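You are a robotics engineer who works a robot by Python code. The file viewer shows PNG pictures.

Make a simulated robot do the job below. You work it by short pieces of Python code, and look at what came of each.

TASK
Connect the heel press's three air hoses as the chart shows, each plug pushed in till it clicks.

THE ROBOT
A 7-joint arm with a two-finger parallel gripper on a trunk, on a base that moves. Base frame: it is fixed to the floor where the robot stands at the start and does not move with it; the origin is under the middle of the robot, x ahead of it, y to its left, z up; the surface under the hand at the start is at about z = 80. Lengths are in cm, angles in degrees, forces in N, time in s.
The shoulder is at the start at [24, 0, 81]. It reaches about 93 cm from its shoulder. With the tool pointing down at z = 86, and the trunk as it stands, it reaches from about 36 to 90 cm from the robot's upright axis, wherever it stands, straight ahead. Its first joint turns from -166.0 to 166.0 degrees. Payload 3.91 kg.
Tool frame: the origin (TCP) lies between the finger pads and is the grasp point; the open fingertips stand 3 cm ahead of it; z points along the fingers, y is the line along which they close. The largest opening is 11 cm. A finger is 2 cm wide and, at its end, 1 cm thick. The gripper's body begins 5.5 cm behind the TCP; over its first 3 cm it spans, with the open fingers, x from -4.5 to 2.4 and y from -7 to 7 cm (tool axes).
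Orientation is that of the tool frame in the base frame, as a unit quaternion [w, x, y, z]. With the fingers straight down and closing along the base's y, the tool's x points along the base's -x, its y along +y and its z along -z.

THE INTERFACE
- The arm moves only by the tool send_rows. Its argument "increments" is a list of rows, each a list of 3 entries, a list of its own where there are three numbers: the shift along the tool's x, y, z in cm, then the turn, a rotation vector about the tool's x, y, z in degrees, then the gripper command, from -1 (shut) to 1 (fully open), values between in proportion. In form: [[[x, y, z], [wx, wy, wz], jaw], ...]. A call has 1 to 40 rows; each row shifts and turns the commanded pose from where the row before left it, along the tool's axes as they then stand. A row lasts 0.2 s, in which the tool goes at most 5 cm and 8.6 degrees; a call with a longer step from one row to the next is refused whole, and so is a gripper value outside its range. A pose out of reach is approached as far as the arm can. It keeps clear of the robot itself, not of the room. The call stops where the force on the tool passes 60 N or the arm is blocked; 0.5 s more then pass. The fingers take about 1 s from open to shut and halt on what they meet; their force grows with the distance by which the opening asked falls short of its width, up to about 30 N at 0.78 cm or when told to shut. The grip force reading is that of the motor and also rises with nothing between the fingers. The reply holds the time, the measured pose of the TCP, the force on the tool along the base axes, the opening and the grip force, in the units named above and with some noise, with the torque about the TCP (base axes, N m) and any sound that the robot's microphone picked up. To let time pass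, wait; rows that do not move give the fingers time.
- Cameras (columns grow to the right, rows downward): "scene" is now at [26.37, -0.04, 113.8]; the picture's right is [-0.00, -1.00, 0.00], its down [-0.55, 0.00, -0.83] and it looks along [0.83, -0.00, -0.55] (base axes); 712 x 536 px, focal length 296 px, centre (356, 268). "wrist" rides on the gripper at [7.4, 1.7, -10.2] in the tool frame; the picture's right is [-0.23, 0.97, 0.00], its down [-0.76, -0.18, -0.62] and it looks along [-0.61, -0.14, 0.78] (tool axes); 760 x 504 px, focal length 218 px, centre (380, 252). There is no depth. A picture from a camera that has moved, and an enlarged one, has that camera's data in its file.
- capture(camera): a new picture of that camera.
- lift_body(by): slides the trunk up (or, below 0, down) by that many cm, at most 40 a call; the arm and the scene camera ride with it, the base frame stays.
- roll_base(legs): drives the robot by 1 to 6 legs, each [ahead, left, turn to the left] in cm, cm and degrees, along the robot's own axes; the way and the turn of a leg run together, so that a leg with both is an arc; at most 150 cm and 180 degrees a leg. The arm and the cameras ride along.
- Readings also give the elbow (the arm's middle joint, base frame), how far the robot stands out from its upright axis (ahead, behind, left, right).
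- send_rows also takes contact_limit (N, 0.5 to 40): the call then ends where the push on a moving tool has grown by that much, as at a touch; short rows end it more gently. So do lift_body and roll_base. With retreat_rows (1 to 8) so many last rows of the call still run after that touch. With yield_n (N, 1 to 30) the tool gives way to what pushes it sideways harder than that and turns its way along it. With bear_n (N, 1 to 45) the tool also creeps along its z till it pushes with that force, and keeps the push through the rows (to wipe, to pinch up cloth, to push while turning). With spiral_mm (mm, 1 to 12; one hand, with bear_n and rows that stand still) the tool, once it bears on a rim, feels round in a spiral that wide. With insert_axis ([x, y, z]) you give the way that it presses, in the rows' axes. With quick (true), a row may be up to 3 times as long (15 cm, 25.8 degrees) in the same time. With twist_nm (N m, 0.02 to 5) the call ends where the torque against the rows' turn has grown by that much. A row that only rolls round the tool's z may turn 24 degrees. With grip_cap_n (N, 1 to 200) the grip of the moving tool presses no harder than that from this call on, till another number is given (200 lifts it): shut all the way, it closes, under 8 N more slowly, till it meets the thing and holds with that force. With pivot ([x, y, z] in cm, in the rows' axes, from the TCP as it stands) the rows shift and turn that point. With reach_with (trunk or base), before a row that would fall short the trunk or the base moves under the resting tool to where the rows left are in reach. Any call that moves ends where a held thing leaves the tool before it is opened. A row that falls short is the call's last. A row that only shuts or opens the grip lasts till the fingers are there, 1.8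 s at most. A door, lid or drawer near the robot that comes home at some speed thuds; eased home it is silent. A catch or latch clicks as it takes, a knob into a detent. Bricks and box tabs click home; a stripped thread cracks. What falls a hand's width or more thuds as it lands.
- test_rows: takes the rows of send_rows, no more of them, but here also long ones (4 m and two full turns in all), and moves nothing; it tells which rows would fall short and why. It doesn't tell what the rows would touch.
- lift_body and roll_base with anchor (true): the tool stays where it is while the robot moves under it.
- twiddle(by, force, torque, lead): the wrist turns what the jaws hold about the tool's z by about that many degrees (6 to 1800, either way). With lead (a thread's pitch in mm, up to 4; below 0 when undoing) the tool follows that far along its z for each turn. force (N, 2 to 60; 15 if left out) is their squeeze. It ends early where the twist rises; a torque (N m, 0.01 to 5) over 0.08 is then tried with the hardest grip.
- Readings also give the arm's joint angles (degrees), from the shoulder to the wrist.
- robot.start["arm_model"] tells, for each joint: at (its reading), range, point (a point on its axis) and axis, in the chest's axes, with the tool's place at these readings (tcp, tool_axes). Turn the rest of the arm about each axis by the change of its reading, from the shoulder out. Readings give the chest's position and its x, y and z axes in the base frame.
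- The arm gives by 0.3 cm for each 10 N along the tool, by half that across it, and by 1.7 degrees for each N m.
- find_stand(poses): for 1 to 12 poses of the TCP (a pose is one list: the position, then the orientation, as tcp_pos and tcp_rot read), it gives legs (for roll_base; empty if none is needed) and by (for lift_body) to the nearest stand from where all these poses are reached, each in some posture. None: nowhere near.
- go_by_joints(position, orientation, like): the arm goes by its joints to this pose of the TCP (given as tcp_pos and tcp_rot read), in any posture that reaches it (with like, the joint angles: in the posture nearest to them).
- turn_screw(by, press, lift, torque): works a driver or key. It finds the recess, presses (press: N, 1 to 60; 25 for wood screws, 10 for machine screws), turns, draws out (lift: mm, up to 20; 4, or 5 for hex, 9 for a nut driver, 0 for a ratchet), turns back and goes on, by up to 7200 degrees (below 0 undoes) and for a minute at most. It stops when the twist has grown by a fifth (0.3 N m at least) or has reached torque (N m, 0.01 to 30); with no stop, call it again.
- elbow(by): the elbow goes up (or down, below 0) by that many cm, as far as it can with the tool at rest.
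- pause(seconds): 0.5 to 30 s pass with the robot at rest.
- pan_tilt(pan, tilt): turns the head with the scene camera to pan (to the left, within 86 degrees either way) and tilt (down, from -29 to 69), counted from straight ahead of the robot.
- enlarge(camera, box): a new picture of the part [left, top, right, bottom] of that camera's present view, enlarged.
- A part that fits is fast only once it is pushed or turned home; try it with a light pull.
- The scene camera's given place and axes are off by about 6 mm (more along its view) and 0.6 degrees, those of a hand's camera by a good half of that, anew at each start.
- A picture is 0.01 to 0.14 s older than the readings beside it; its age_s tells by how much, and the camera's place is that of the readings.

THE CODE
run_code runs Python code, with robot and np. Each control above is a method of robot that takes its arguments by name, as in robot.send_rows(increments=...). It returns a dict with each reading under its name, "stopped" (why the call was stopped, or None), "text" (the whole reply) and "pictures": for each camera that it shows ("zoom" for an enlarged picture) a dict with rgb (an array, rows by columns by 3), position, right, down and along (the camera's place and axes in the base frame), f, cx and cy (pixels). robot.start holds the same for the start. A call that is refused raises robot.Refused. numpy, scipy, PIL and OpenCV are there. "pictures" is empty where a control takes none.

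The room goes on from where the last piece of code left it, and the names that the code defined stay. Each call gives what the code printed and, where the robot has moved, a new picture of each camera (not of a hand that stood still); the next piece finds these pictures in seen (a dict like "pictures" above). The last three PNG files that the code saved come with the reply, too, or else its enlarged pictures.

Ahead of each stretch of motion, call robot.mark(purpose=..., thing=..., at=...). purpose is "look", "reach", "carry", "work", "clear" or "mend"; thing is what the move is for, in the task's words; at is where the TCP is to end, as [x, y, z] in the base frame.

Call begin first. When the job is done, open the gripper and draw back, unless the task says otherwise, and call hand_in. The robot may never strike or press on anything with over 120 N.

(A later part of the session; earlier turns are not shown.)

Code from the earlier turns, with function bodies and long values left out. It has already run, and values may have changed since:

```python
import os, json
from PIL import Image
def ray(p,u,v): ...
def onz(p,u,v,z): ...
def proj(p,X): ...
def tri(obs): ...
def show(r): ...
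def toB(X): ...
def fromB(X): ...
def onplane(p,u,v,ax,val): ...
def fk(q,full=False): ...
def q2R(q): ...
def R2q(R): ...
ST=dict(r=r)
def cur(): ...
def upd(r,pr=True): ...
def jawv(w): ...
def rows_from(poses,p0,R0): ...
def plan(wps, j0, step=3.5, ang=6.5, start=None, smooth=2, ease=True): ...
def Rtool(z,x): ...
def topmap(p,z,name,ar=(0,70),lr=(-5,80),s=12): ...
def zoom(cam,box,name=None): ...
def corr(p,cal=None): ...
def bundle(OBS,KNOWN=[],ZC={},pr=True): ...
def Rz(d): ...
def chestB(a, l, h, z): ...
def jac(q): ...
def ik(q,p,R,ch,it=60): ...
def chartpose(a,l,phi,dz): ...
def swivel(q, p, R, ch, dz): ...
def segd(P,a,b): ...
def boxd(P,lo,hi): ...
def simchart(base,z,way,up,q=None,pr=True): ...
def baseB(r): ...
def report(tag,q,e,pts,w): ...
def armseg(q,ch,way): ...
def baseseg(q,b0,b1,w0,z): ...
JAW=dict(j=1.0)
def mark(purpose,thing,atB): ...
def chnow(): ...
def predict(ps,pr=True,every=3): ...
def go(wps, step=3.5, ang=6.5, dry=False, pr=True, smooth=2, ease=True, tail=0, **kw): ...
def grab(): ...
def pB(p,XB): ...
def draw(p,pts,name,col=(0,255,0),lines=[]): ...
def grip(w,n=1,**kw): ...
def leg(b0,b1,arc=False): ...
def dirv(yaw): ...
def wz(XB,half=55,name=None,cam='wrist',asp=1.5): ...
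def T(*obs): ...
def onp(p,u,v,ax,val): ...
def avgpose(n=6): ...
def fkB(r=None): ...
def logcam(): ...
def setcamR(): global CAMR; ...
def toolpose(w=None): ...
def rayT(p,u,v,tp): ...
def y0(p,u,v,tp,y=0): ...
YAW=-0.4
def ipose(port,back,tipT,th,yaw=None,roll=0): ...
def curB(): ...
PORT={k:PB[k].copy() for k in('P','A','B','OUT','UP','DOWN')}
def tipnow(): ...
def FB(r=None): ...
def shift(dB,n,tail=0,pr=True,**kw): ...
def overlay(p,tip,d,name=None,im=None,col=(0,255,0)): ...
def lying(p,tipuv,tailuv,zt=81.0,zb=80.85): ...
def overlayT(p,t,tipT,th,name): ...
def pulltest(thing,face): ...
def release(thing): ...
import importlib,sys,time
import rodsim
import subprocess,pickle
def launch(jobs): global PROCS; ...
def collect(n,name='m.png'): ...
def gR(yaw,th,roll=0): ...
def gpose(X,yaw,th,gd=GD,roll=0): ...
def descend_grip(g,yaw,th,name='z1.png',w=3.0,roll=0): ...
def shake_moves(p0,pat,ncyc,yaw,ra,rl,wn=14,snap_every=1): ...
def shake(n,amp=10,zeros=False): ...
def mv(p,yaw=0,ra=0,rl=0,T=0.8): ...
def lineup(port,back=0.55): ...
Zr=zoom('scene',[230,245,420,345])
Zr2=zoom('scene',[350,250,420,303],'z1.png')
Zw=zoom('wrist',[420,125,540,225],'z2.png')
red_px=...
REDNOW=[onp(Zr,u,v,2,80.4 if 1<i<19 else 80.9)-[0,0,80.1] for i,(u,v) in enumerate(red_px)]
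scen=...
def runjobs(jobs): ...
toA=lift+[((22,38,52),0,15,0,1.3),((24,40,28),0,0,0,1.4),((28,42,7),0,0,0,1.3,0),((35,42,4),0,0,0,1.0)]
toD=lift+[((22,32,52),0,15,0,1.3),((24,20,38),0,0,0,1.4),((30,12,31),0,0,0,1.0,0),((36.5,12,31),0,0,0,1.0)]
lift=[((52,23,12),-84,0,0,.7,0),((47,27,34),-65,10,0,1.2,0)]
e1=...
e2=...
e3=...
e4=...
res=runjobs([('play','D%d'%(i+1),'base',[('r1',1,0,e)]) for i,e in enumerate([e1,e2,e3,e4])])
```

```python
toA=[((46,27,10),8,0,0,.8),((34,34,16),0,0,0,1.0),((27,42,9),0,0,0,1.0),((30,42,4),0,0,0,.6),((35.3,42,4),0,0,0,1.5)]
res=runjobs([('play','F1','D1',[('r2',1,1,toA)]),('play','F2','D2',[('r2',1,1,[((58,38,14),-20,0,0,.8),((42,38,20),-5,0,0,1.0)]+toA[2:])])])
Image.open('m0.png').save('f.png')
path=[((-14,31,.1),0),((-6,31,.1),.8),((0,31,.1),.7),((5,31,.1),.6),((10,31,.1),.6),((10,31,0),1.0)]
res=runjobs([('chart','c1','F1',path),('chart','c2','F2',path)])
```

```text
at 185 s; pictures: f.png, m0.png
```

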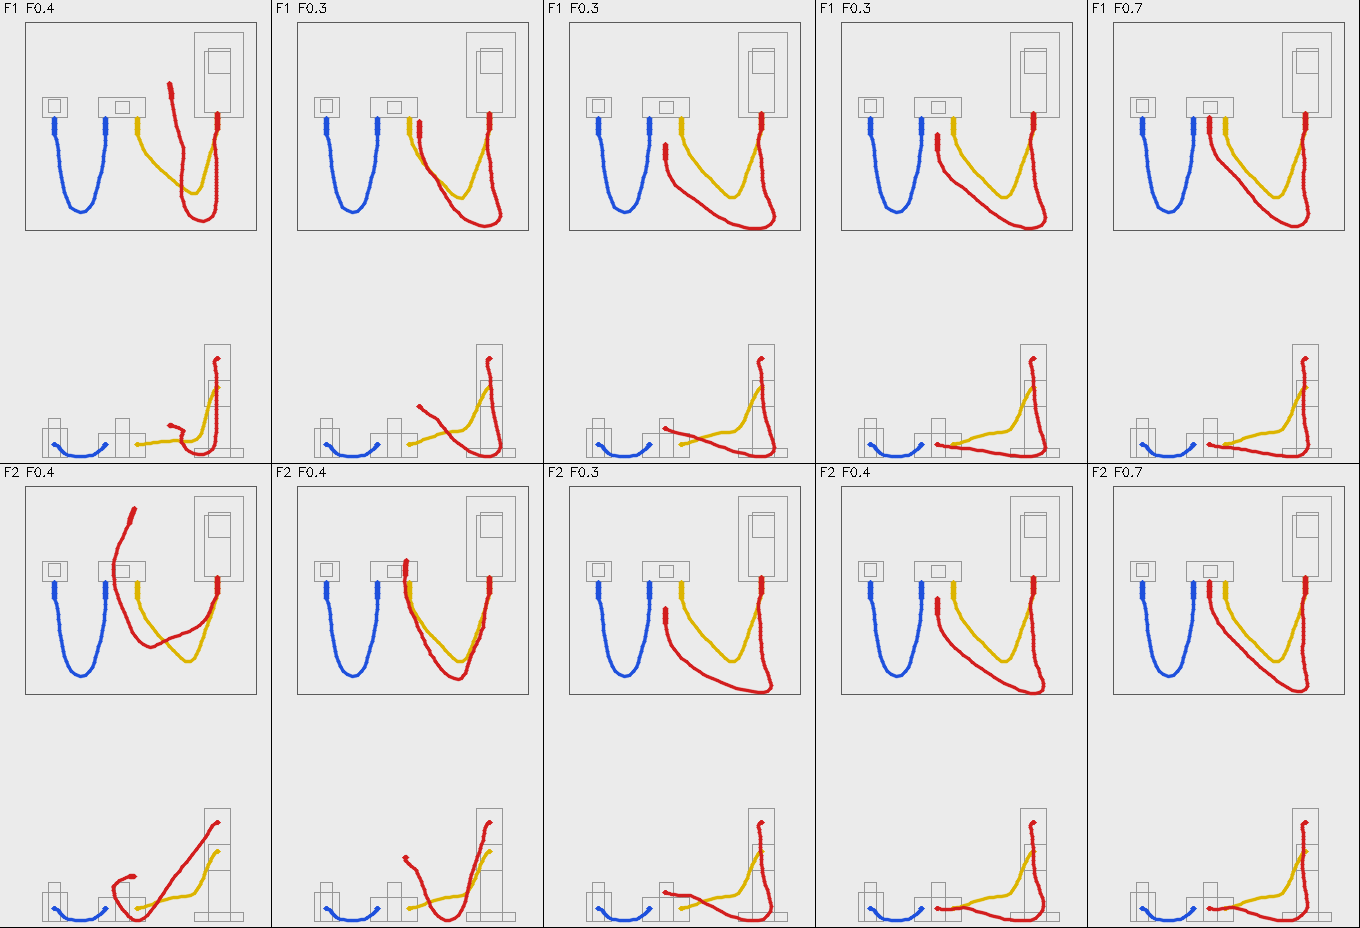

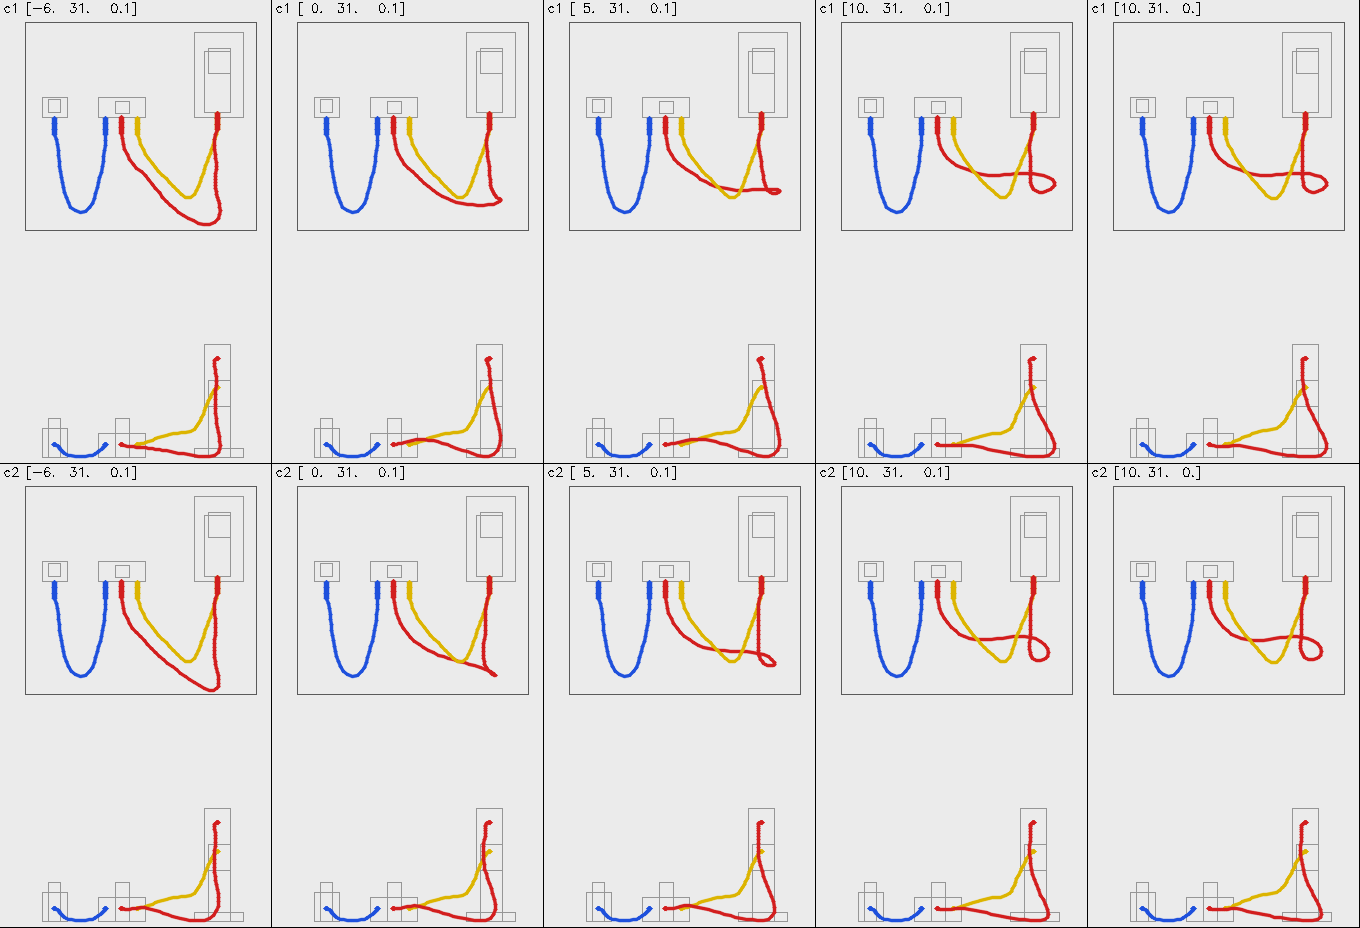

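```python
tip,d,yaw=lying(Zr2,(445,436),(281,453),81.0,80.85);print(T((Zr2,445,436),(Zw,190,190)),T((Zr2,281,453),(Zw,346,137)))
PRESS=[([37,7.4,96],[57,16.6,100.5]),([38.1,7.6,100],[46.5,16.4,115.6]),([49,8,80],[57,16,100])]
def clear(ps):
    out=predict(ps,pr=False);m=[]
    for i,((q,e,pts),(p_,R_,j)) in enumerate(zip(out,ps)):
        t=np.linspace(0,1,15)[:,None];fa=pts[3]*(1-t)+pts[5]*t;ua=pts[1]*(1-t)+pts[3]*t;wr=pts[5]*(1-t)+(p_-R_[:,2]*12)*t
        hand=np.array([[x,y,z] for x in(-2.4,2.4) for y in(-5.7,0,5.7) for z in(-5.5,-11)]+[[-4.5,y,z] for y in(-2.5,2.5) for z in(-8,-14)]+[[0,y,3] for y in(-2.5,2.5)]+[[9.5,1.7,-11]])@R_.T+p_
        m.append([min(boxd(X,*b) for b in PRESS) for X in(ua,fa,wr,hand)])
        if i%3==2 or i==len(ps)-1: print(i,p_.round(0),q.round(0),'err %.1f'%e,'elb',pts[3].round(0),np.round(m[-1],1))
    print('min ua,fa,wr,hand',np.min(m,0))
g=tip-d*3.45;g[2]=80.7
p,R=toolpose()
wp=[(p-R[:,2]*4.5+[-1.5,0,0],R,3.0),gpose([28,22,110],-15,20)+(3.0,),gpose([36,28,106],-55,18)+(3.0,),gpose([49,27,97],yaw,18)+(3.0,),gpose(g+[0,0.5,9],yaw,18)+(3.0,),gpose(g+[0,0,4.7],yaw,18)+(3.0,)]
ps=plan([(w[0],w[1],0) for w in wp+[gpose(g,yaw,18)]],0,3,6.5,start=curB());clear(ps)
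```

```text
tip [52.24 21.14 81.  ] yaw -84.2 len 5.02
(array([51.78, 21.25, 81.38]), [0.08, 0.08]) (array([51.24, 26.22, 81.28]), [0.07, 0.07])
2 [ 31.  14. 109.] [ 92. 108. -82. 121.  97. -68.  34.] err 0.0 elb [ -9.  -1. 128.] [49.  18.8 12.   5.4]
5 [ 28.  20. 112.] [ 90. 116. -77. 129. 101. -72.  56.] err 0.0 elb [ -8.   1. 133.] [48.9 23.3 16.4  9.4]
8 [ 30.  25. 111.] [ 79. 123. -82. 126. 102. -73.  81.] err 0.0 elb [ -2.   5. 137.] [45.6 23.2 16.6  9.9]
11 [ 34.  28. 109.] [ 64. 123. -91. 117. 101. -78. 103.] err 0.0 elb [  5.   8. 136.] [39.1 21.9 16.1  9.6]
14 [ 41.  28. 105.] [  50.  119. -102.  103.  100.  -80.  116.] err 0.0 elb [ 12.  11. 134.] [32.1 17.7 15.3  9.3]
17 [ 48.  28. 100.] [  38.  111. -111.   83.   99.  -83.  123.] err 0.0 elb [ 17.  15. 128.] [24.4 12.8 15.   9.2]
20 [51. 26. 92.] [  33.  103. -116.   72.   95.  -79.  121.] err 0.0 elb [ 20.  17. 123.] [19.6  8.9 13.6  7.5]
23 [52. 25. 85.] [  31.   96. -120.   67.   91.  -74.  121.] err 0.0 elb [ 21.  18. 118.] [17.4  8.4 12.5  7.1]
24 [52. 25. 83.] [  30.   94. -121.   66.   91.  -73.  121.] err 0.0 elb [ 21.  18. 117.] [17.1  8.5 12.5  7.3]
min ua,fa,wr,hand [17.14  8.35  8.81  2.85]
at 185 s; pictures: none, as the robot has not moved
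```

```python
THG=12
wp=[(p-R[:,2]*4.5+[-1.5,0,0],R,3.0),gpose([28,22,110],-15,20)+(3.0,),gpose([36,29,106],-55,16)+(3.0,),gpose([49,28,98],yaw,THG)+(3.0,),gpose(g+[0,0.5,8],yaw,THG)+(3.0,)]
mark('reach','red air hose, first plug',gpose(g,yaw,THG)[0])
r=go(wp,step=3)
ps=plan([gpose(g,yaw,THG)+(0,)],0,2,6.5,start=curB());clear(ps)
Zc=wz(g,60);overlay(Zc,tip,d,'z1.png')
Zd=zoom('scene',[340,190,520,325],'z2.png')
```

```text
stopped None
clock: 189.9
tcp_pos: [107.13, -18.08, 91.19]
tcp_rot: [0.045, 0.884, 0.456, -0.092]
ft_force: [0.1, -0.4, 0.4]
wrist_torque: [-0.03, -0.02, -0.02]
grip_width: 2.96
grasp_force: 0.0
joint angles: [36.7, 93.8, -103.6, 68.6, 88.0, -84.1, 116.3]
elbow: [75.52, -4.78, 117.79]
joints allow a turn about the tool's z of: [50.0, -280.0]
trunk travel left (down, up): [-67.9, 0.3]
robot x, y, heading: [46.65, 45.83, -41.3]
stands out: [93.2, 34.0, 34.0, 34.0]
chest position: [57.24, 36.43, 116.24]
chest axes: [[0.7496, -0.6619, 0.0], [0.6619, 0.7496, 0.0], [0.0, 0.0001, 1.0]]
head pan, tilt: [0.0, 41.9]
tcpB [51.92 25.53 91.19] elbowB [ 19.41  14.61 117.79]
2 [52. 25. 88.] [  36.   91. -105.   68.   86.  -82.  117.] err 0.0 elb [ 19.  15. 116.] [18.6  6.3 11.2  5.7]
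5 [52. 25. 84.] [  35.   88. -107.   66.   84.  -79.  117.] err 0.0 elb [ 20.  15. 114.] [18.5  6.5 11.   6.2]
6 [52. 25. 83.] [  35.   87. -108.   65.   84.  -78.  117.] err 0.0 elb [ 20.  15. 114.] [18.4  6.5 11.   6.1]
min ua,fa,wr,hand [18.43  6.32 11.02  5.71]
at 190 s; pictures: scene, wrist, z1.png, z2.png
```

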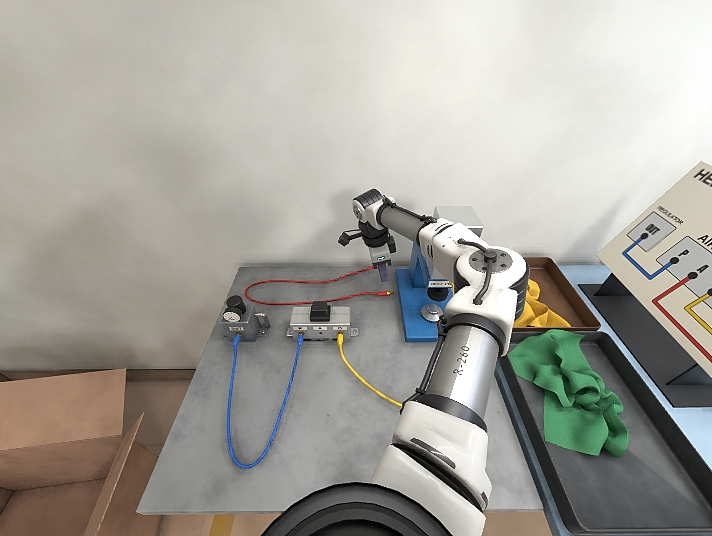

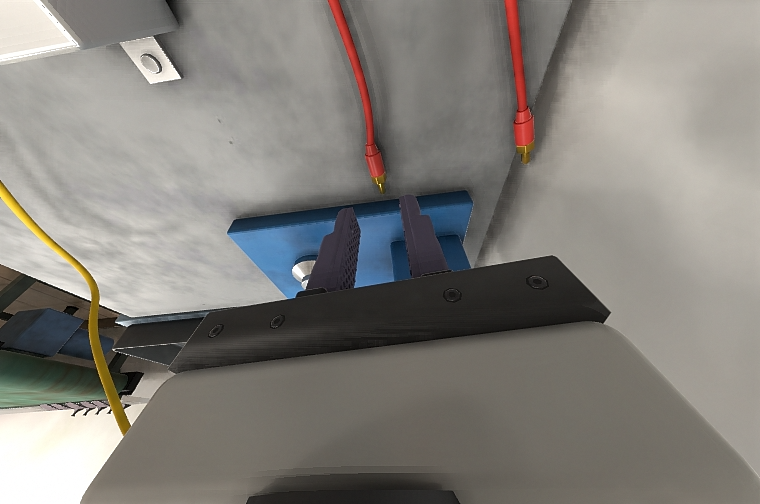

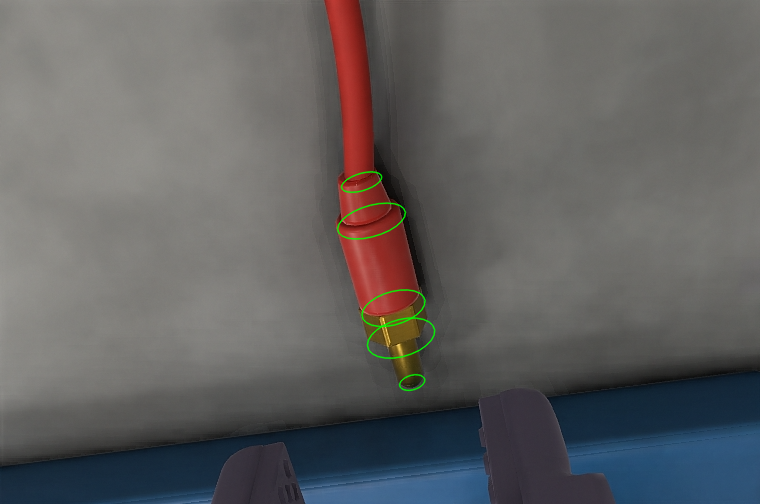

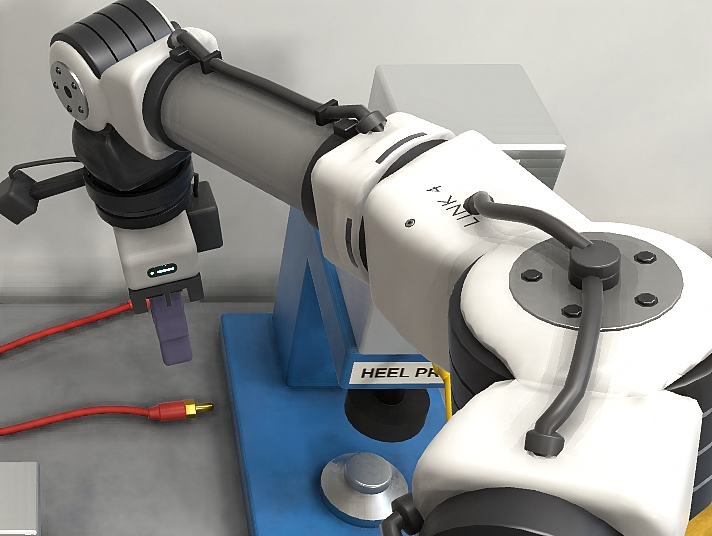

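```python
r=upd(robot.elbow(by=10))
tip,d,yaw=lying(Zc,(411,385),(358,181),81.0,80.85)
print(T((Zc,411,385),(Zd,214,406)),T((Zc,358,181),(Zd,149,413)))
g=tip-d*3.45;g[2]=80.55
ps=plan([gpose(g,yaw,THG)+(0,)],0,2,6.5,start=curB());clear(ps)
```

```text
stopped None
clock: 191.1
tcp_pos: [107.08, -18.02, 91.24]
tcp_rot: [0.046, 0.884, 0.456, -0.092]
ft_force: [0.2, -0.2, -0.4]
wrist_torque: [-0.01, 0.0, 0.04]
grip_width: 2.96
grasp_force: 0.0
joint angles: [25.8, 111.8, -137.4, 68.7, 120.7, -63.7, 111.1]
elbow: [80.13, -1.12, 127.08]
trunk travel left (down, up): [-67.9, 0.3]
robot x, y, heading: [46.65, 45.83, -41.3]
stands out: [93.2, 34.0, 34.0, 34.0]
chest position: [57.22, 36.55, 116.26]
chest axes: [[0.7496, -0.6619, 0.0], [0.6619, 0.7496, -0.0003], [0.0002, 0.0002, 1.0]]
head pan, tilt: [0.0, 41.9]
tcpB [51.84 25.55 91.24] elbowB [ 20.45  20.4  127.08]
tip [52.2  21.23 81.  ] yaw -84.0 len 4.95
(array([52.22, 21.2 , 80.97]), [0.08, 0.08]) (array([51.68, 26.22, 80.88]), [0.03, 0.03])
2 [52. 25. 88.] [  25.  109. -139.   67.  119.  -62.  111.] err 0.0 elb [ 21.  21. 125.] [20.1  9.  11.2  5.7]
5 [52. 25. 84.] [  24.  104. -141.   66.  118.  -59.  112.] err 0.0 elb [ 22.  21. 123.] [18.4  9.  11.1  6.2]
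6 [52. 25. 83.] [  24.  104. -141.   65.  117.  -58.  112.] err 0.0 elb [ 22.  21. 122.] [18.2  9.  11.1  6.2]
min ua,fa,wr,hand [18.21  8.91 11.11  5.73]
at 191 s; pictures: scene, wrist
```

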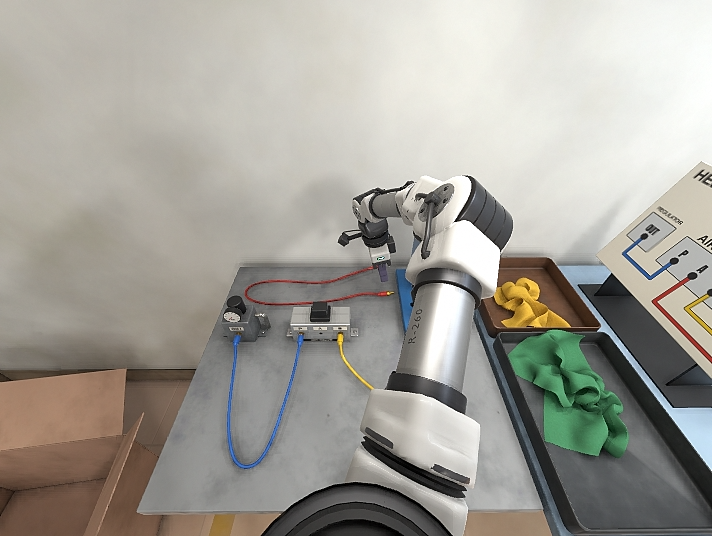

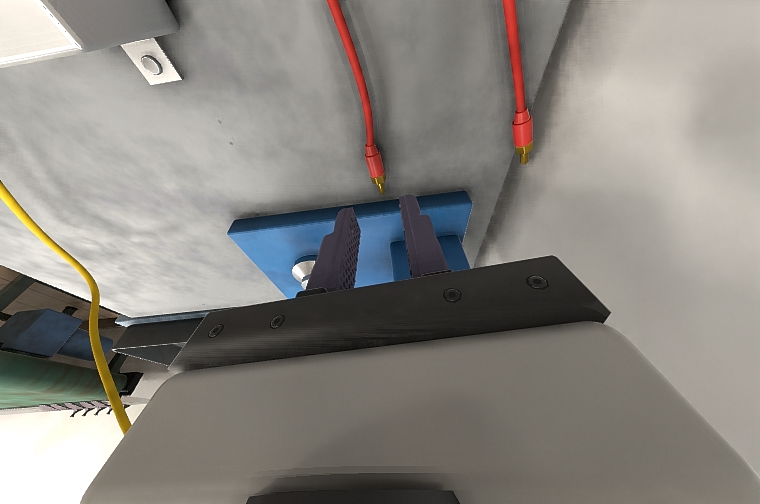

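```python
go([gpose(g+[0,0,1.0],yaw,THG)+(3.0,)],step=2.5,pr=False)
r=go([gpose(g,yaw,THG)],step=0.3,ease=False,contact_limit=4,pr=False);print(r['stopped'],toolpose()[0],FB(),toB(r['elbow']))
JAW['j']=-1.0;r=robot.send_rows(increments=[[[0,0,0],[0,0,0],-1.0]]*2);ST['r']=r;print('width',r['grip_width'],'F',FB(),r['joint angles'])
Zg6=zoom('wrist',[320,185,440,265],'z1.png')
t=toolpose();print('tipT',t[1].T@(tip-t[0]),'pitch',np.degrees(np.arcsin((t[1].T@d)[2])))
# sweep: given as plug tip position, yaw, nose-up pitch
def tpose(tipB,yaw,pitch,tipT,th,roll=0):
    R=gR(yaw,th+pitch,roll);return np.array(tipB,float)-R@np.array(tipT),R
tipT=np.array([-3.45,0,3.1]);th=10
sw=[((52,23,90),-84,4),((47,27,114),-65,12),((32,28,128),-30,18),((17,19,127),5,20),((10,9,121),15,15)]
wp=[tpose(a,b,c,tipT,th) for a,b,c in sw]
ps=plan([w+(0,) for w in wp],0,3,6.5,start=curB());clear(ps);print(robot.test_rows(increments=rows_from(ps,*curB())[:40])['text'])
```

```text
None [51.72 25.18 83.23] [-0.23 -0.2   1.  ] [ 20.75  17.58 118.85]
width 1.28 F [-1.39 -0.2   2.3 ] [30.6, 96.9, -124.8, 65.6, 100.9, -66.9, 116.0]
tipT [-3.53 -0.05  3.02] pitch 9.905078648285075
2 [52. 27. 90.] [  31.  103. -123.   70.  103.  -72.  118.] err 0.0 elb [ 20.  18. 123.] [19.3  8.5 12.7  7.2]
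5 [50. 28. 98.] [  33.  113. -119.   78.  105.  -76.  117.] err 0.0 elb [ 18.  17. 129.] [23.7 12.5 15.1  9.2]
8 [ 48.  29. 106.] [  36.  122. -114.   85.  107.  -80.  113.] err 0.0 elb [ 16.  17. 134.] [29.3 18.6 16.8 10.7]
11 [ 45.  31. 114.] [ 43. 121. -97.  89. 101. -92. 109.] err 0.0 elb [ 14.  15. 135.] [31.2 23.3 20.8 12.2]
14 [ 39.  31. 120.] [ 54. 124. -81. 102. 101. -95. 102.] err 0.0 elb [  9.  11. 137.] [36.3 28.8 24.1 12. ]
17 [ 32.  30. 126.] [ 66. 123. -64. 112. 104. -98.  91.] err 0.0 elb [  3.   8. 137.] [41.2 34.9 29.  15. ]
20 [ 25.  28. 129.] [  78.  117.  -48.  121.  107. -101.   77.] err 0.0 elb [ -3.   4. 135.] [45.  39.6 32.9 18.6]
23 [ 18.  23. 128.] [  89.  102.  -36.  130.  111. -105.   58.] err 0.0 elb [ -9.  -1. 127.] [48.4 42.8 35.4 21.7]
26 [ 12.  17. 127.] [  96.   88.  -28.  132.  117. -111.   36.] err 0.0 elb [-14.  -3. 118.] [50.7 46.1 38.9 26. ]
29 [  8.  11. 124.] [ 107.   81.  -31.  129.  118. -115.   16.] err 0.0 elb [-21.  -1. 114.] [52.4 47.6 40.5 29.2]
31 [  6.   8. 122.] [ 113.   79.  -34.  127.  118. -115.    6.] err 0.0 elb [-24.  -0. 112.] [52.6 48.  41.3 30.8]
min ua,fa,wr,hand [17.95  7.6  11.47  6.46]
every row is in reach
at 194 s; pictures: scene, wrist, z1.png
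```

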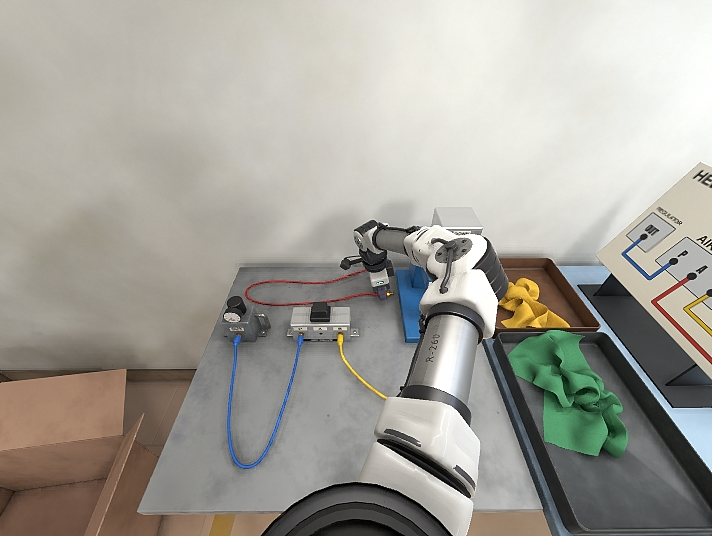

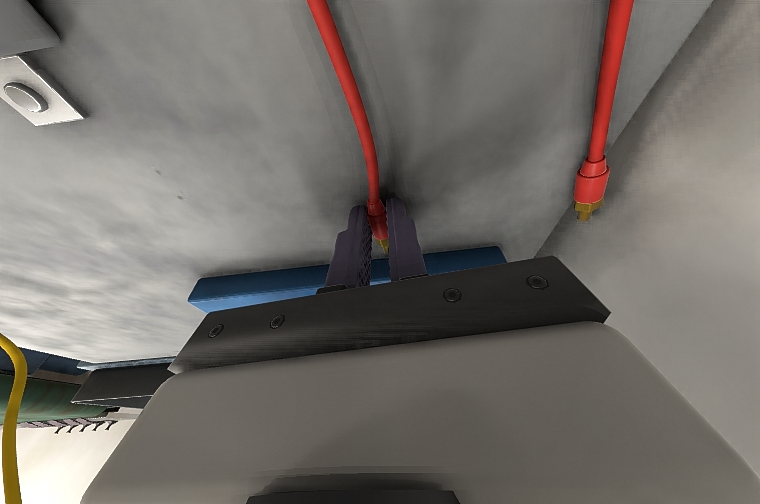

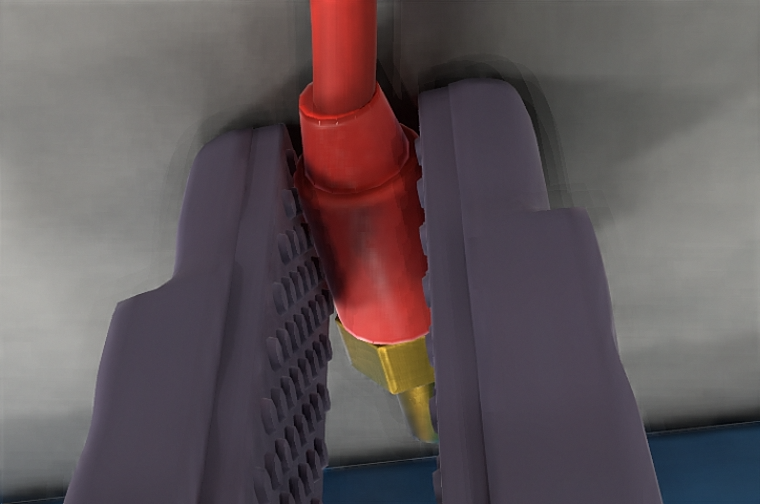

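```python
mark('carry','red air hose, plug to press DOWN',ipose(PORT['DOWN'],2,tipT,th)[0])
r=go(wp[:4],step=3)
Zd=zoom('scene',[260,220,560,446],'z1.png')
Zg=zoom('wrist',[320,185,440,265],'z2.png')
```

```text
stopped None
clock: 200.3
tcp_pos: [73.1, 3.18, 127.93]
tcp_rot: [0.246, 0.304, 0.917, -0.083]
ft_force: [-0.1, -0.3, -0.4]
wrist_torque: [-0.03, -0.02, -0.03]
grip_width: 1.28
grasp_force: 30.1
joint angles: [107.0, 97.8, -32.5, 132.0, 122.0, -97.7, 33.4]
elbow: [35.64, 9.66, 124.17]
joints allow a turn about the tool's z of: [10.0, -210.0]
trunk travel left (down, up): [-67.9, 0.3]
robot x, y, heading: [46.65, 45.83, -41.3]
stands out: [50.3, 34.0, 34.0, 41.9]
chest position: [57.28, 36.45, 116.33]
chest axes: [[0.7496, -0.6619, 0.0], [0.6619, 0.7496, 0.0], [0.0, 0.0, 1.0]]
head pan, tilt: [0.0, 41.9]
tcpB [ 12.33  18.98 127.93] elbowB [-20.05  -0.93 124.17]
at 202 s; pictures: scene, wrist, z1.png, z2.png
```

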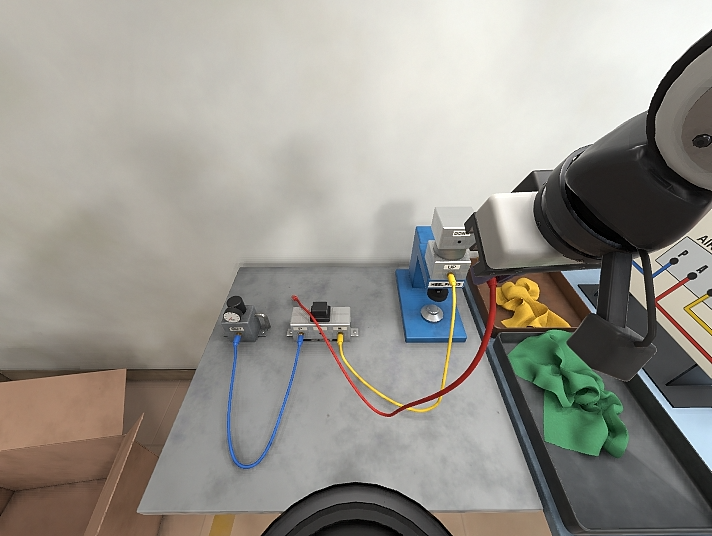

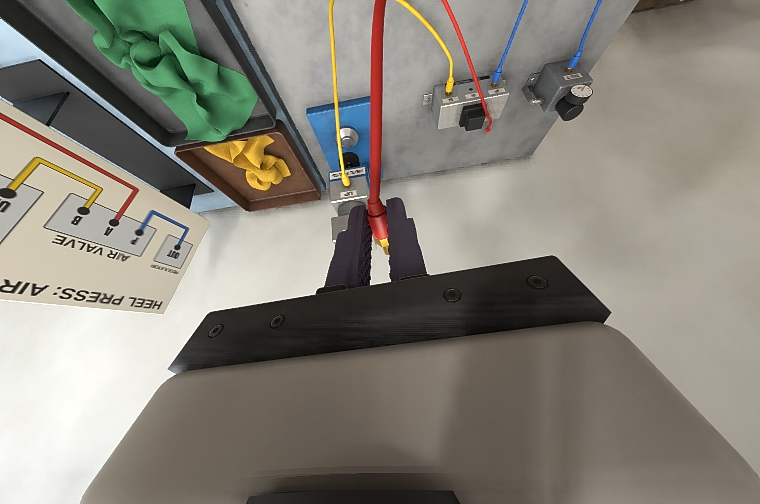

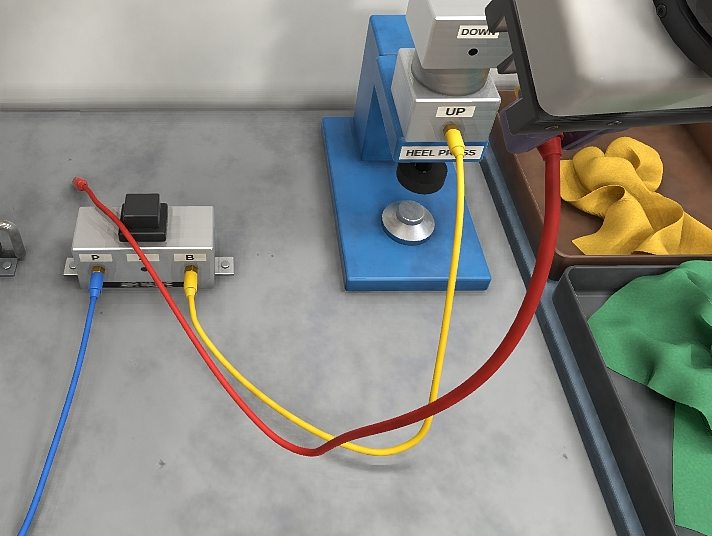

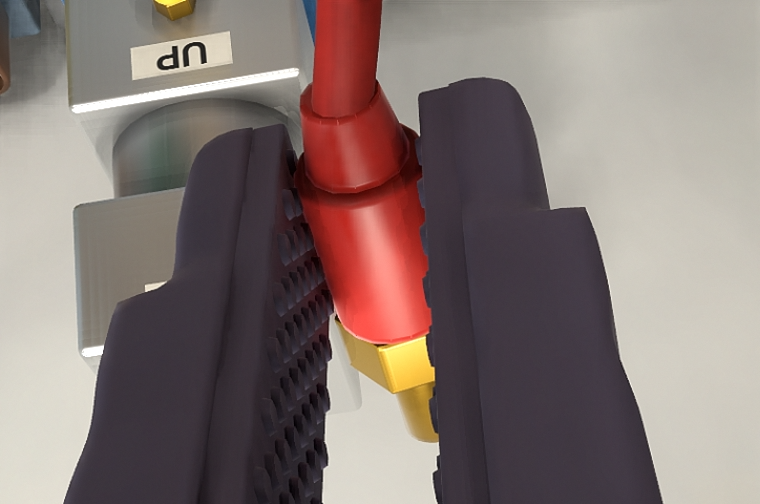

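```python
Za=zoom('scene',[265,275,385,365],'z1.png');Zb=zoom('wrist',[410,40,560,140],'z2.png')
```

```text
at 202 s; pictures: z1.png, z2.png
```

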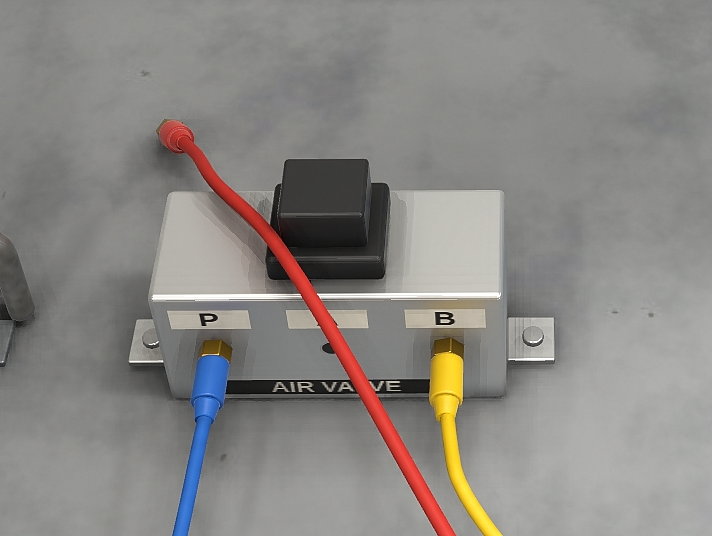

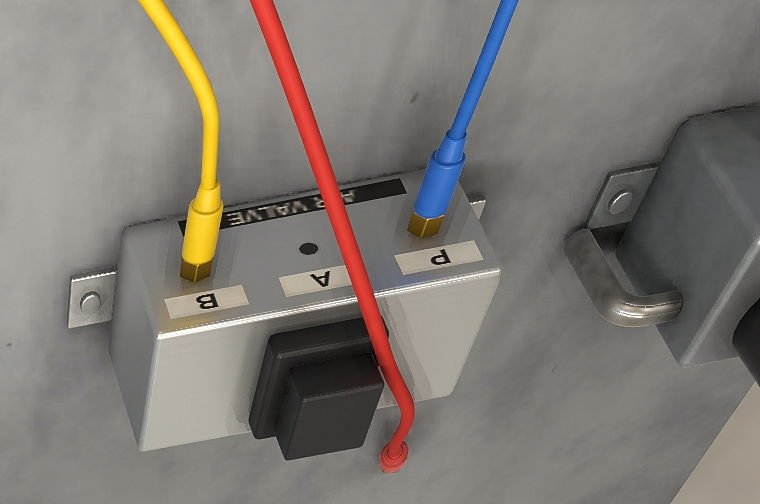

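```python
print(T((Za,184,142),(Zb,393,452)),T((Za,168,130),(Zb,392,465)),T((Za,222,190),(Zb,408,412)))
scen2=scen.replace("        if hand not in s.fix: gripend(s,hand,rod,last)\n","        if moves=='free': s.fix.pop(hand);s.run(.8);sn.append((name,s.rods()));continue\n        if hand not in s.fix: gripend(s,hand,rod,last)\n")
open('scen.py','w').write(scen2)
real=[((52,23,10),-84,4,0,.7,0),((47,27,34),-65,12,0,1.4),((32,28,48),-30,18,0,1.4)]
res=runjobs([('play','G1','base',[('r1',1,0,real),('r2',1,1,[((62,42,3),-20,-20,0,1.0)]),('r1',1,0,[((20,21,47),-2,20,0,1.0,0)]),('r2',1,1,[((50,51,.5),25,-45,0,1.2,0)]),('r1',1,0,[((17,19,47),5,20,0,.4)]),('r2',1,1,'free')])])
print(res[0][-1][1][1][[-1,-4]])
```

```text
(array([48.76, 50.4 , 82.49]), [0.01, 0.01]) (array([51.5 , 51.87, 80.46]), [0.05, 0.05]) (array([41.02, 46.86, 88.15]), [0.15, 0.15])
[[50.07 50.52  2.79]
 [46.16 48.67  5.16]]
at 202 s; pictures: m0.png
```

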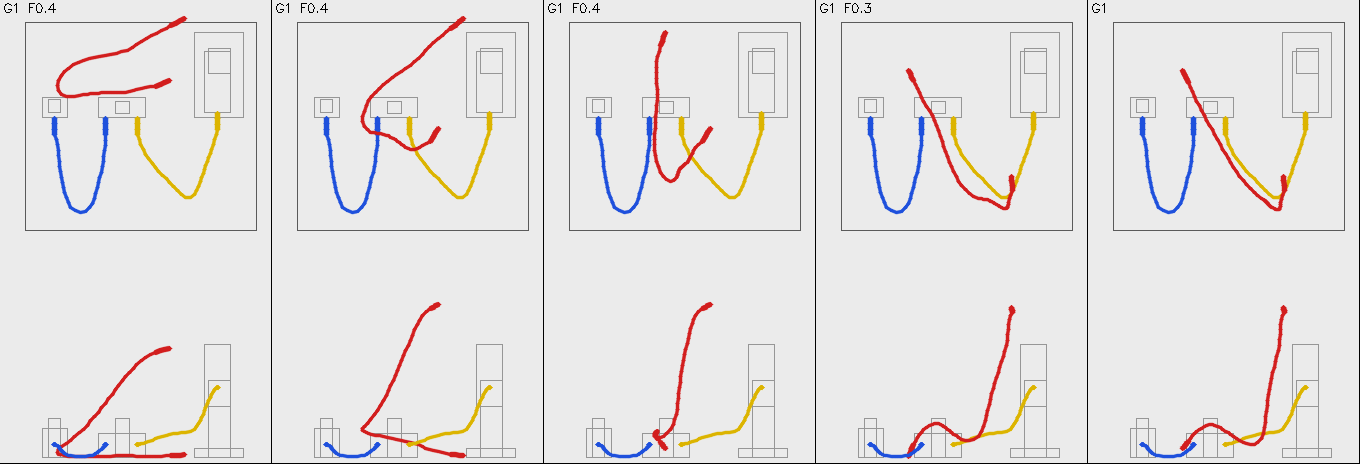

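```python
toD=[((24,14,36),2,8,0,1.0),((31,12,31),0,0,0,.8),((36.5,12,31),0,0,0,1.2)]
toA=[((50,49,14),20,-10,0,1.0),((38,44,20),5,0,0,1.0),((27,42,12),0,0,0,1.0),((30,42,4),0,0,0,.8,0),((35.3,42,4),0,0,0,1.5)]
res=runjobs([('play','H1','G1',[('r1',1,0,toD),('r2',1,1,toA)])])
print(res[0][2][1][1][[-1,-4]])
tipT=np.array([-3.52,0,3.1]);th=9.5
wp=[tpose((25,14,116),2,8,tipT,th),ipose(PORT['DOWN']+[0,0.5,0],5.5,tipT,th),ipose(PORT['DOWN']+[0,0.5,0],2.0,tipT,th)]
ps=plan([w+(0,) for w in wp],0,2.5,6.5,start=curB());clear(ps)
```

```text
[[50.2  51.26  3.63]
 [46.22 49.18  5.67]]
2 [ 15.  17. 124.] [105.  97. -42. 131. 117. -97.  32.] err 0.0 elb [-18.  -1. 124.] [52.1 41.6 34.  22.1]
5 [ 20.  15. 119.] [101.  97. -54. 127. 109. -97.  30.] err 0.0 elb [-15.  -2. 123.] [51.3 34.1 26.9 17.4]
8 [ 25.  13. 115.] [ 93.  99. -64. 119. 104. -96.  30.] err 0.0 elb [-10.  -2. 123.] [48.9 26.4 19.4 12.2]
11 [ 31.  13. 114.] [ 84. 100. -71. 109. 102. -96.  29.] err 0.0 elb [ -4.  -1. 124.] [44.2 21.1 13.4  6.7]
12 [ 32.  13. 114.] [ 82. 100. -72. 107. 101. -96.  28.] err 0.0 elb [ -3.  -1. 124.] [43.1 20.4 12.6  5.4]
min ua,fa,wr,hand [43.07 20.39 12.55  5.4 ]
at 202 s; pictures: m0.png
```

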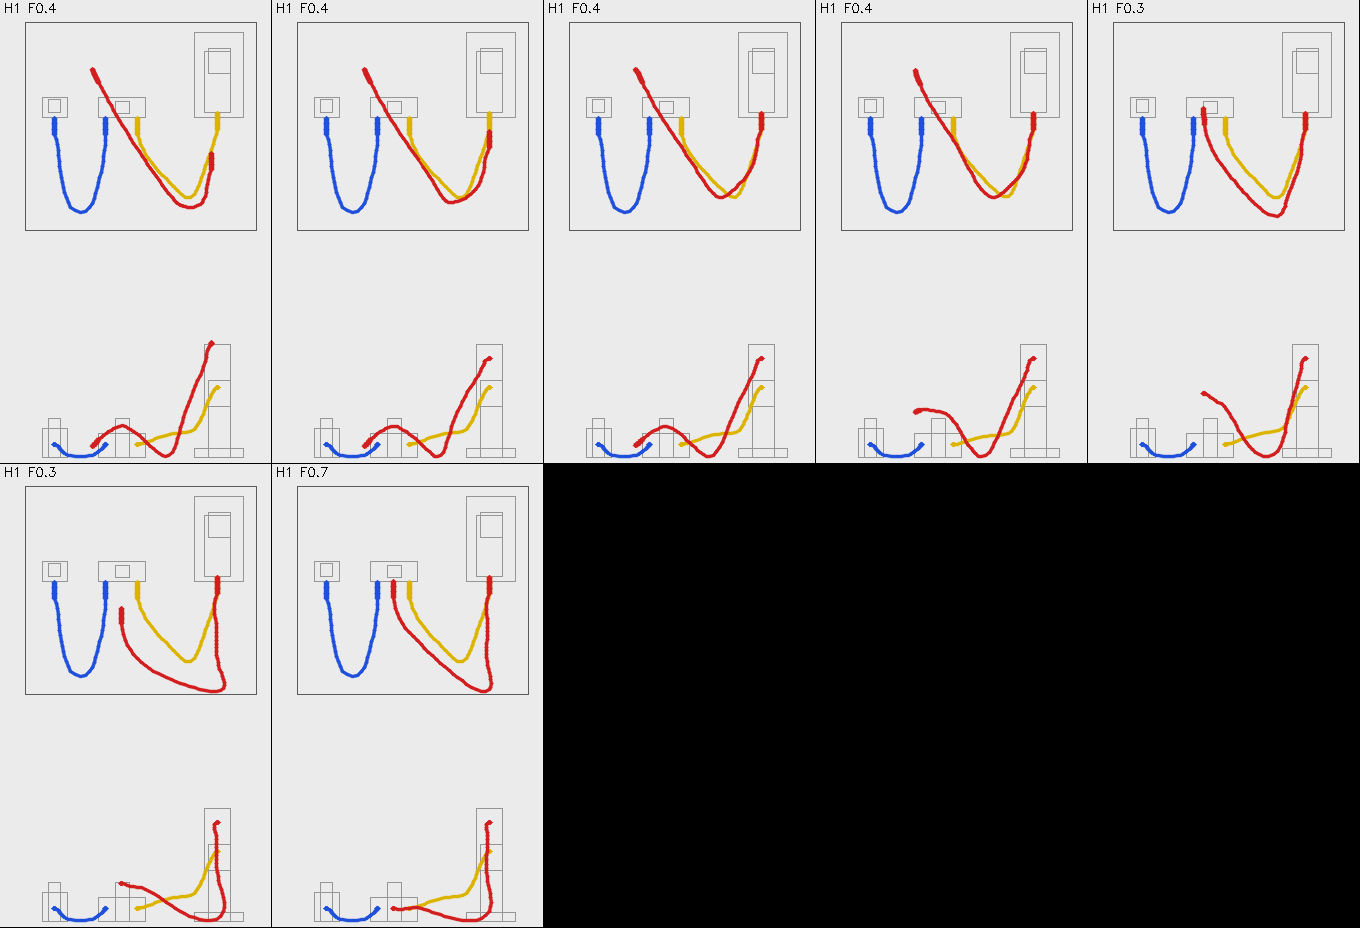

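```python
r=go(wp,step=2.5);print(tipnow())
Zg=zoom('wrist',[320,185,440,265],'z1.png')
Zh=zoom('wrist',[260,170,500,330]);draw(Zh,[PORT['UP'],PORT['DOWN']],'z2.png',(255,0,0))
```

```text
stopped None
clock: 205.0
tcp_pos: [83.96, -14.62, 113.55]
tcp_rot: [0.076, 0.354, 0.932, -0.032]
ft_force: [-0.3, 0.3, -0.8]
wrist_torque: [-0.03, 0.01, -0.03]
grip_width: 1.28
grasp_force: 30.1
joint angles: [81.3, 100.5, -71.6, 106.6, 100.9, -96.0, 28.4]
elbow: [48.48, -1.96, 123.86]
joints allow a turn about the tool's z of: [140.0, -200.0]
trunk travel left (down, up): [-67.9, 0.3]
robot x, y, heading: [46.65, 45.83, -41.3]
stands out: [71.4, 34.0, 34.0, 41.1]
chest position: [57.17, 36.55, 116.39]
chest axes: [[0.7496, -0.6619, 0.0001], [0.6619, 0.7496, 0.0], [0.0, 0.0001, 1.0]]
head pan, tilt: [0.0, 41.9]
tcpB [ 32.25  12.81 113.55] elbowB [ -2.74  -1.16 123.86]
[ 36.37  12.86 111.2 ]
at 205 s; pictures: scene, wrist, z1.png, z2.png
```

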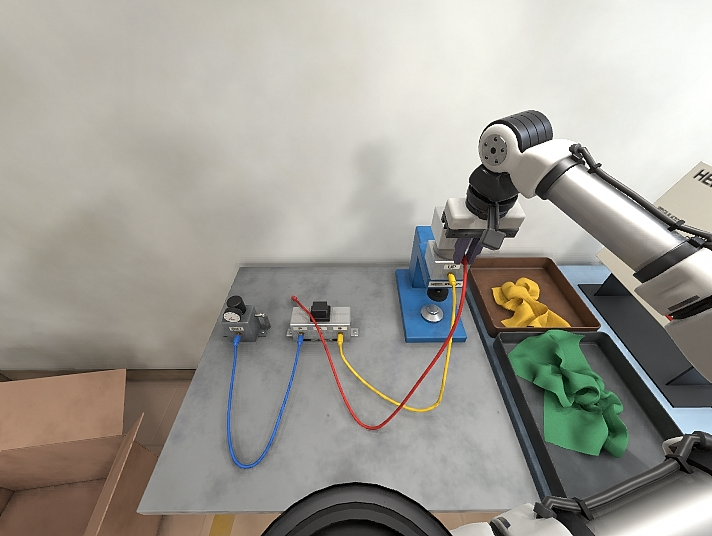

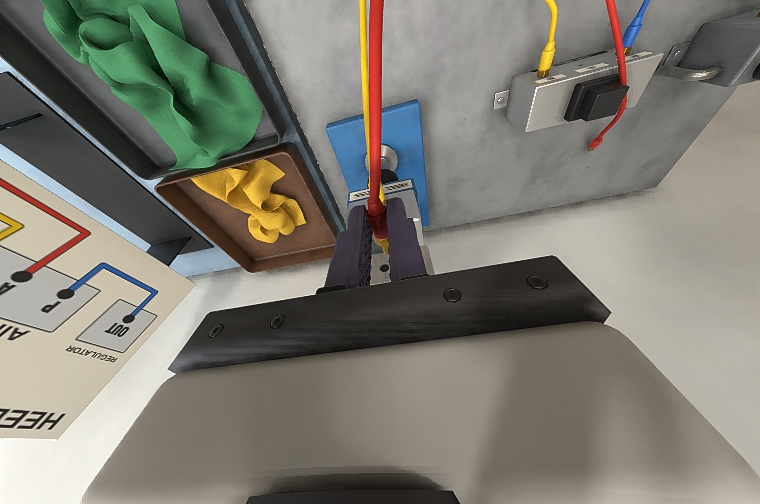

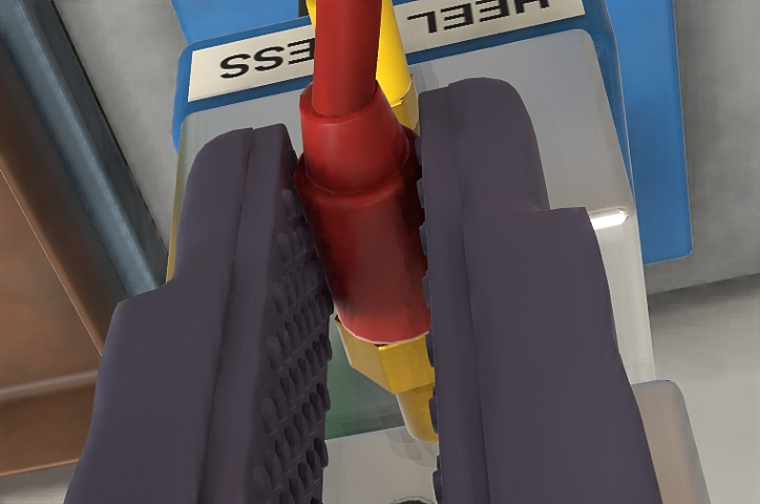

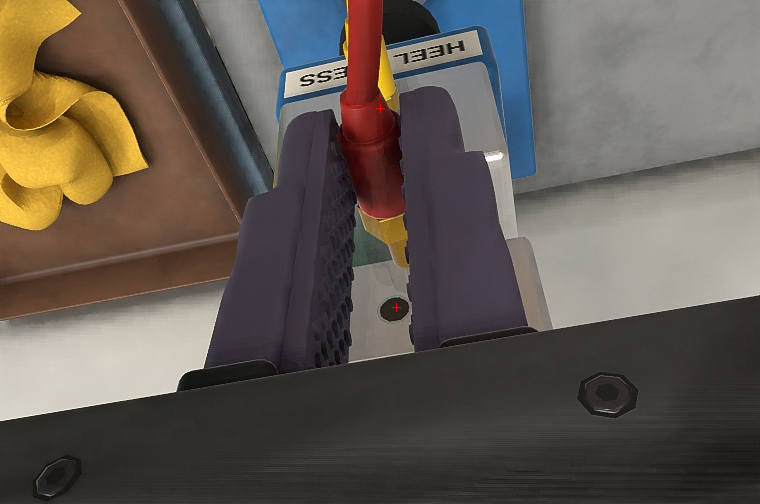

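```python
h=onp(Zh,394,309,0,38.2);print(h)
PORT['DOWN']=np.array([38.2,h[1]+0.08,(h[2]+111.05)/2+0.05])
mark('work','red air hose, plug into press DOWN',ipose(PORT['DOWN'],-1.45,tipT,th)[0])
lineup(PORT['DOWN'],0.7);print(tipnow())
r=shift(dirv(YAW)*1.7+(PORT['DOWN']-tipnow())*[0,.6,.6],7,contact_limit=7);print(r['stopped'])
Zg=zoom('wrist',[320,185,440,265],'z2.png')
```

```text
[ 38.2   11.93 111.08]
[ 37.34  12.02 111.08]
clock: 208.1
ft_force: [0.1, 4.4, -0.5]
wrist_torque: [0.07, -0.02, 0.07]
grip_width: 1.28
grasp_force: 30.0
F [-2.83  3.37 -0.5 ] tip [ 39.02  12.03 111.01]
None
at 208 s; pictures: scene, wrist, z2.png
```

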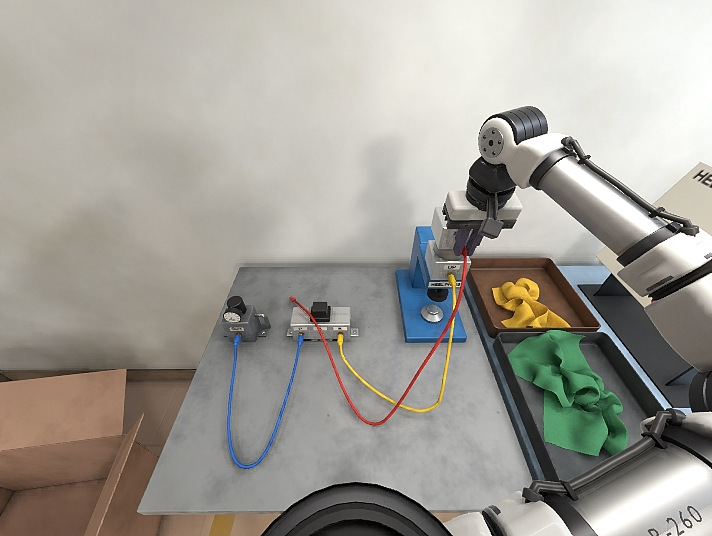

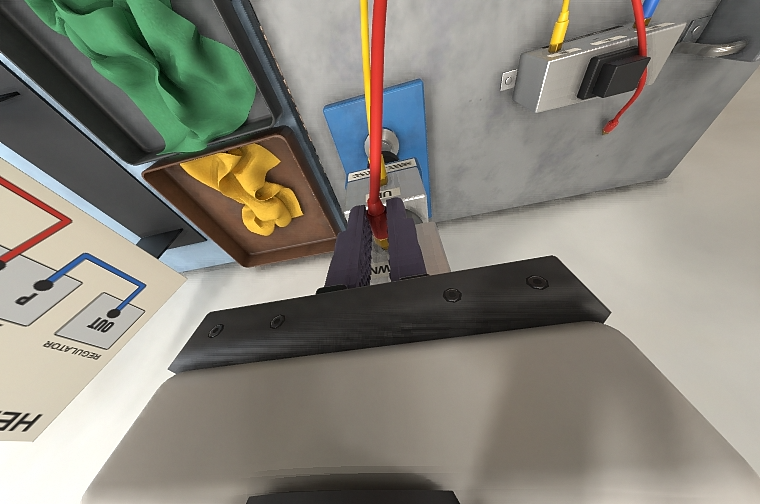

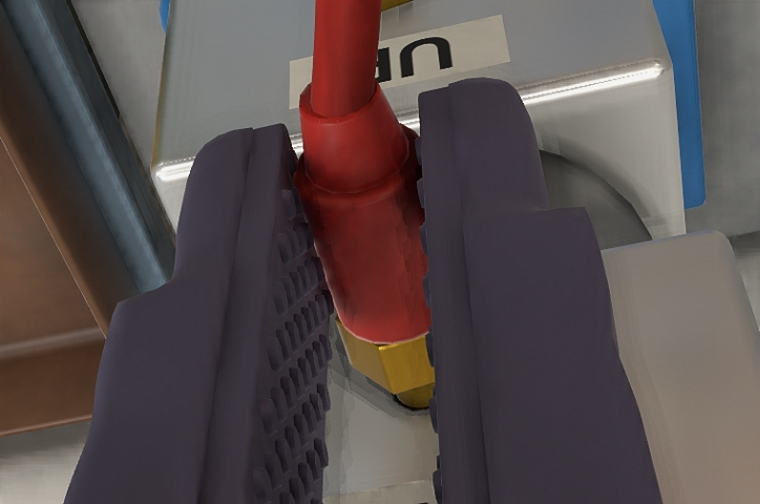

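```python
r=shift(dirv(YAW)*1.7+[0,0.08,0],8,tail=1,contact_limit=27);print(r['stopped'],r.get('heard'))
if r.get('heard'):
    ok=pulltest('red air hose, plug in DOWN',38.2)
    if ok: release('red air hose, plug in DOWN')
Zg=zoom('wrist',[320,185,440,265],'z1.png')
Za=zoom('scene',[265,275,355,343],'z2.png');Zb=zoom('wrist',[560,70,680,150],'z3.png')
```

```text
clock: 210.2
ft_force: [-20.1, 22.6, -2.6]
wrist_torque: [0.54, 0.48, 0.07]
grip_width: 1.28
grasp_force: 30.1
heard: snap
F [-30.02   3.66  -2.6 ] tip [ 39.7   12.1  110.91]
None snap
clock: 212.0
ft_force: [10.1, -8.4, 1.0]
mean force: [9.33, -8.32, 0.43]
wrist_torque: [-0.18, -0.23, 0.03]
grip_width: 1.28
grasp_force: 29.8
F [12.5  -0.07  0.43] tip [ 39.65  12.07 110.97]
None
holds True
2.98 [ 0.53 -0.6  -0.1 ] None
at 213 s; pictures: scene, wrist, z1.png, z2.png, z3.png
```

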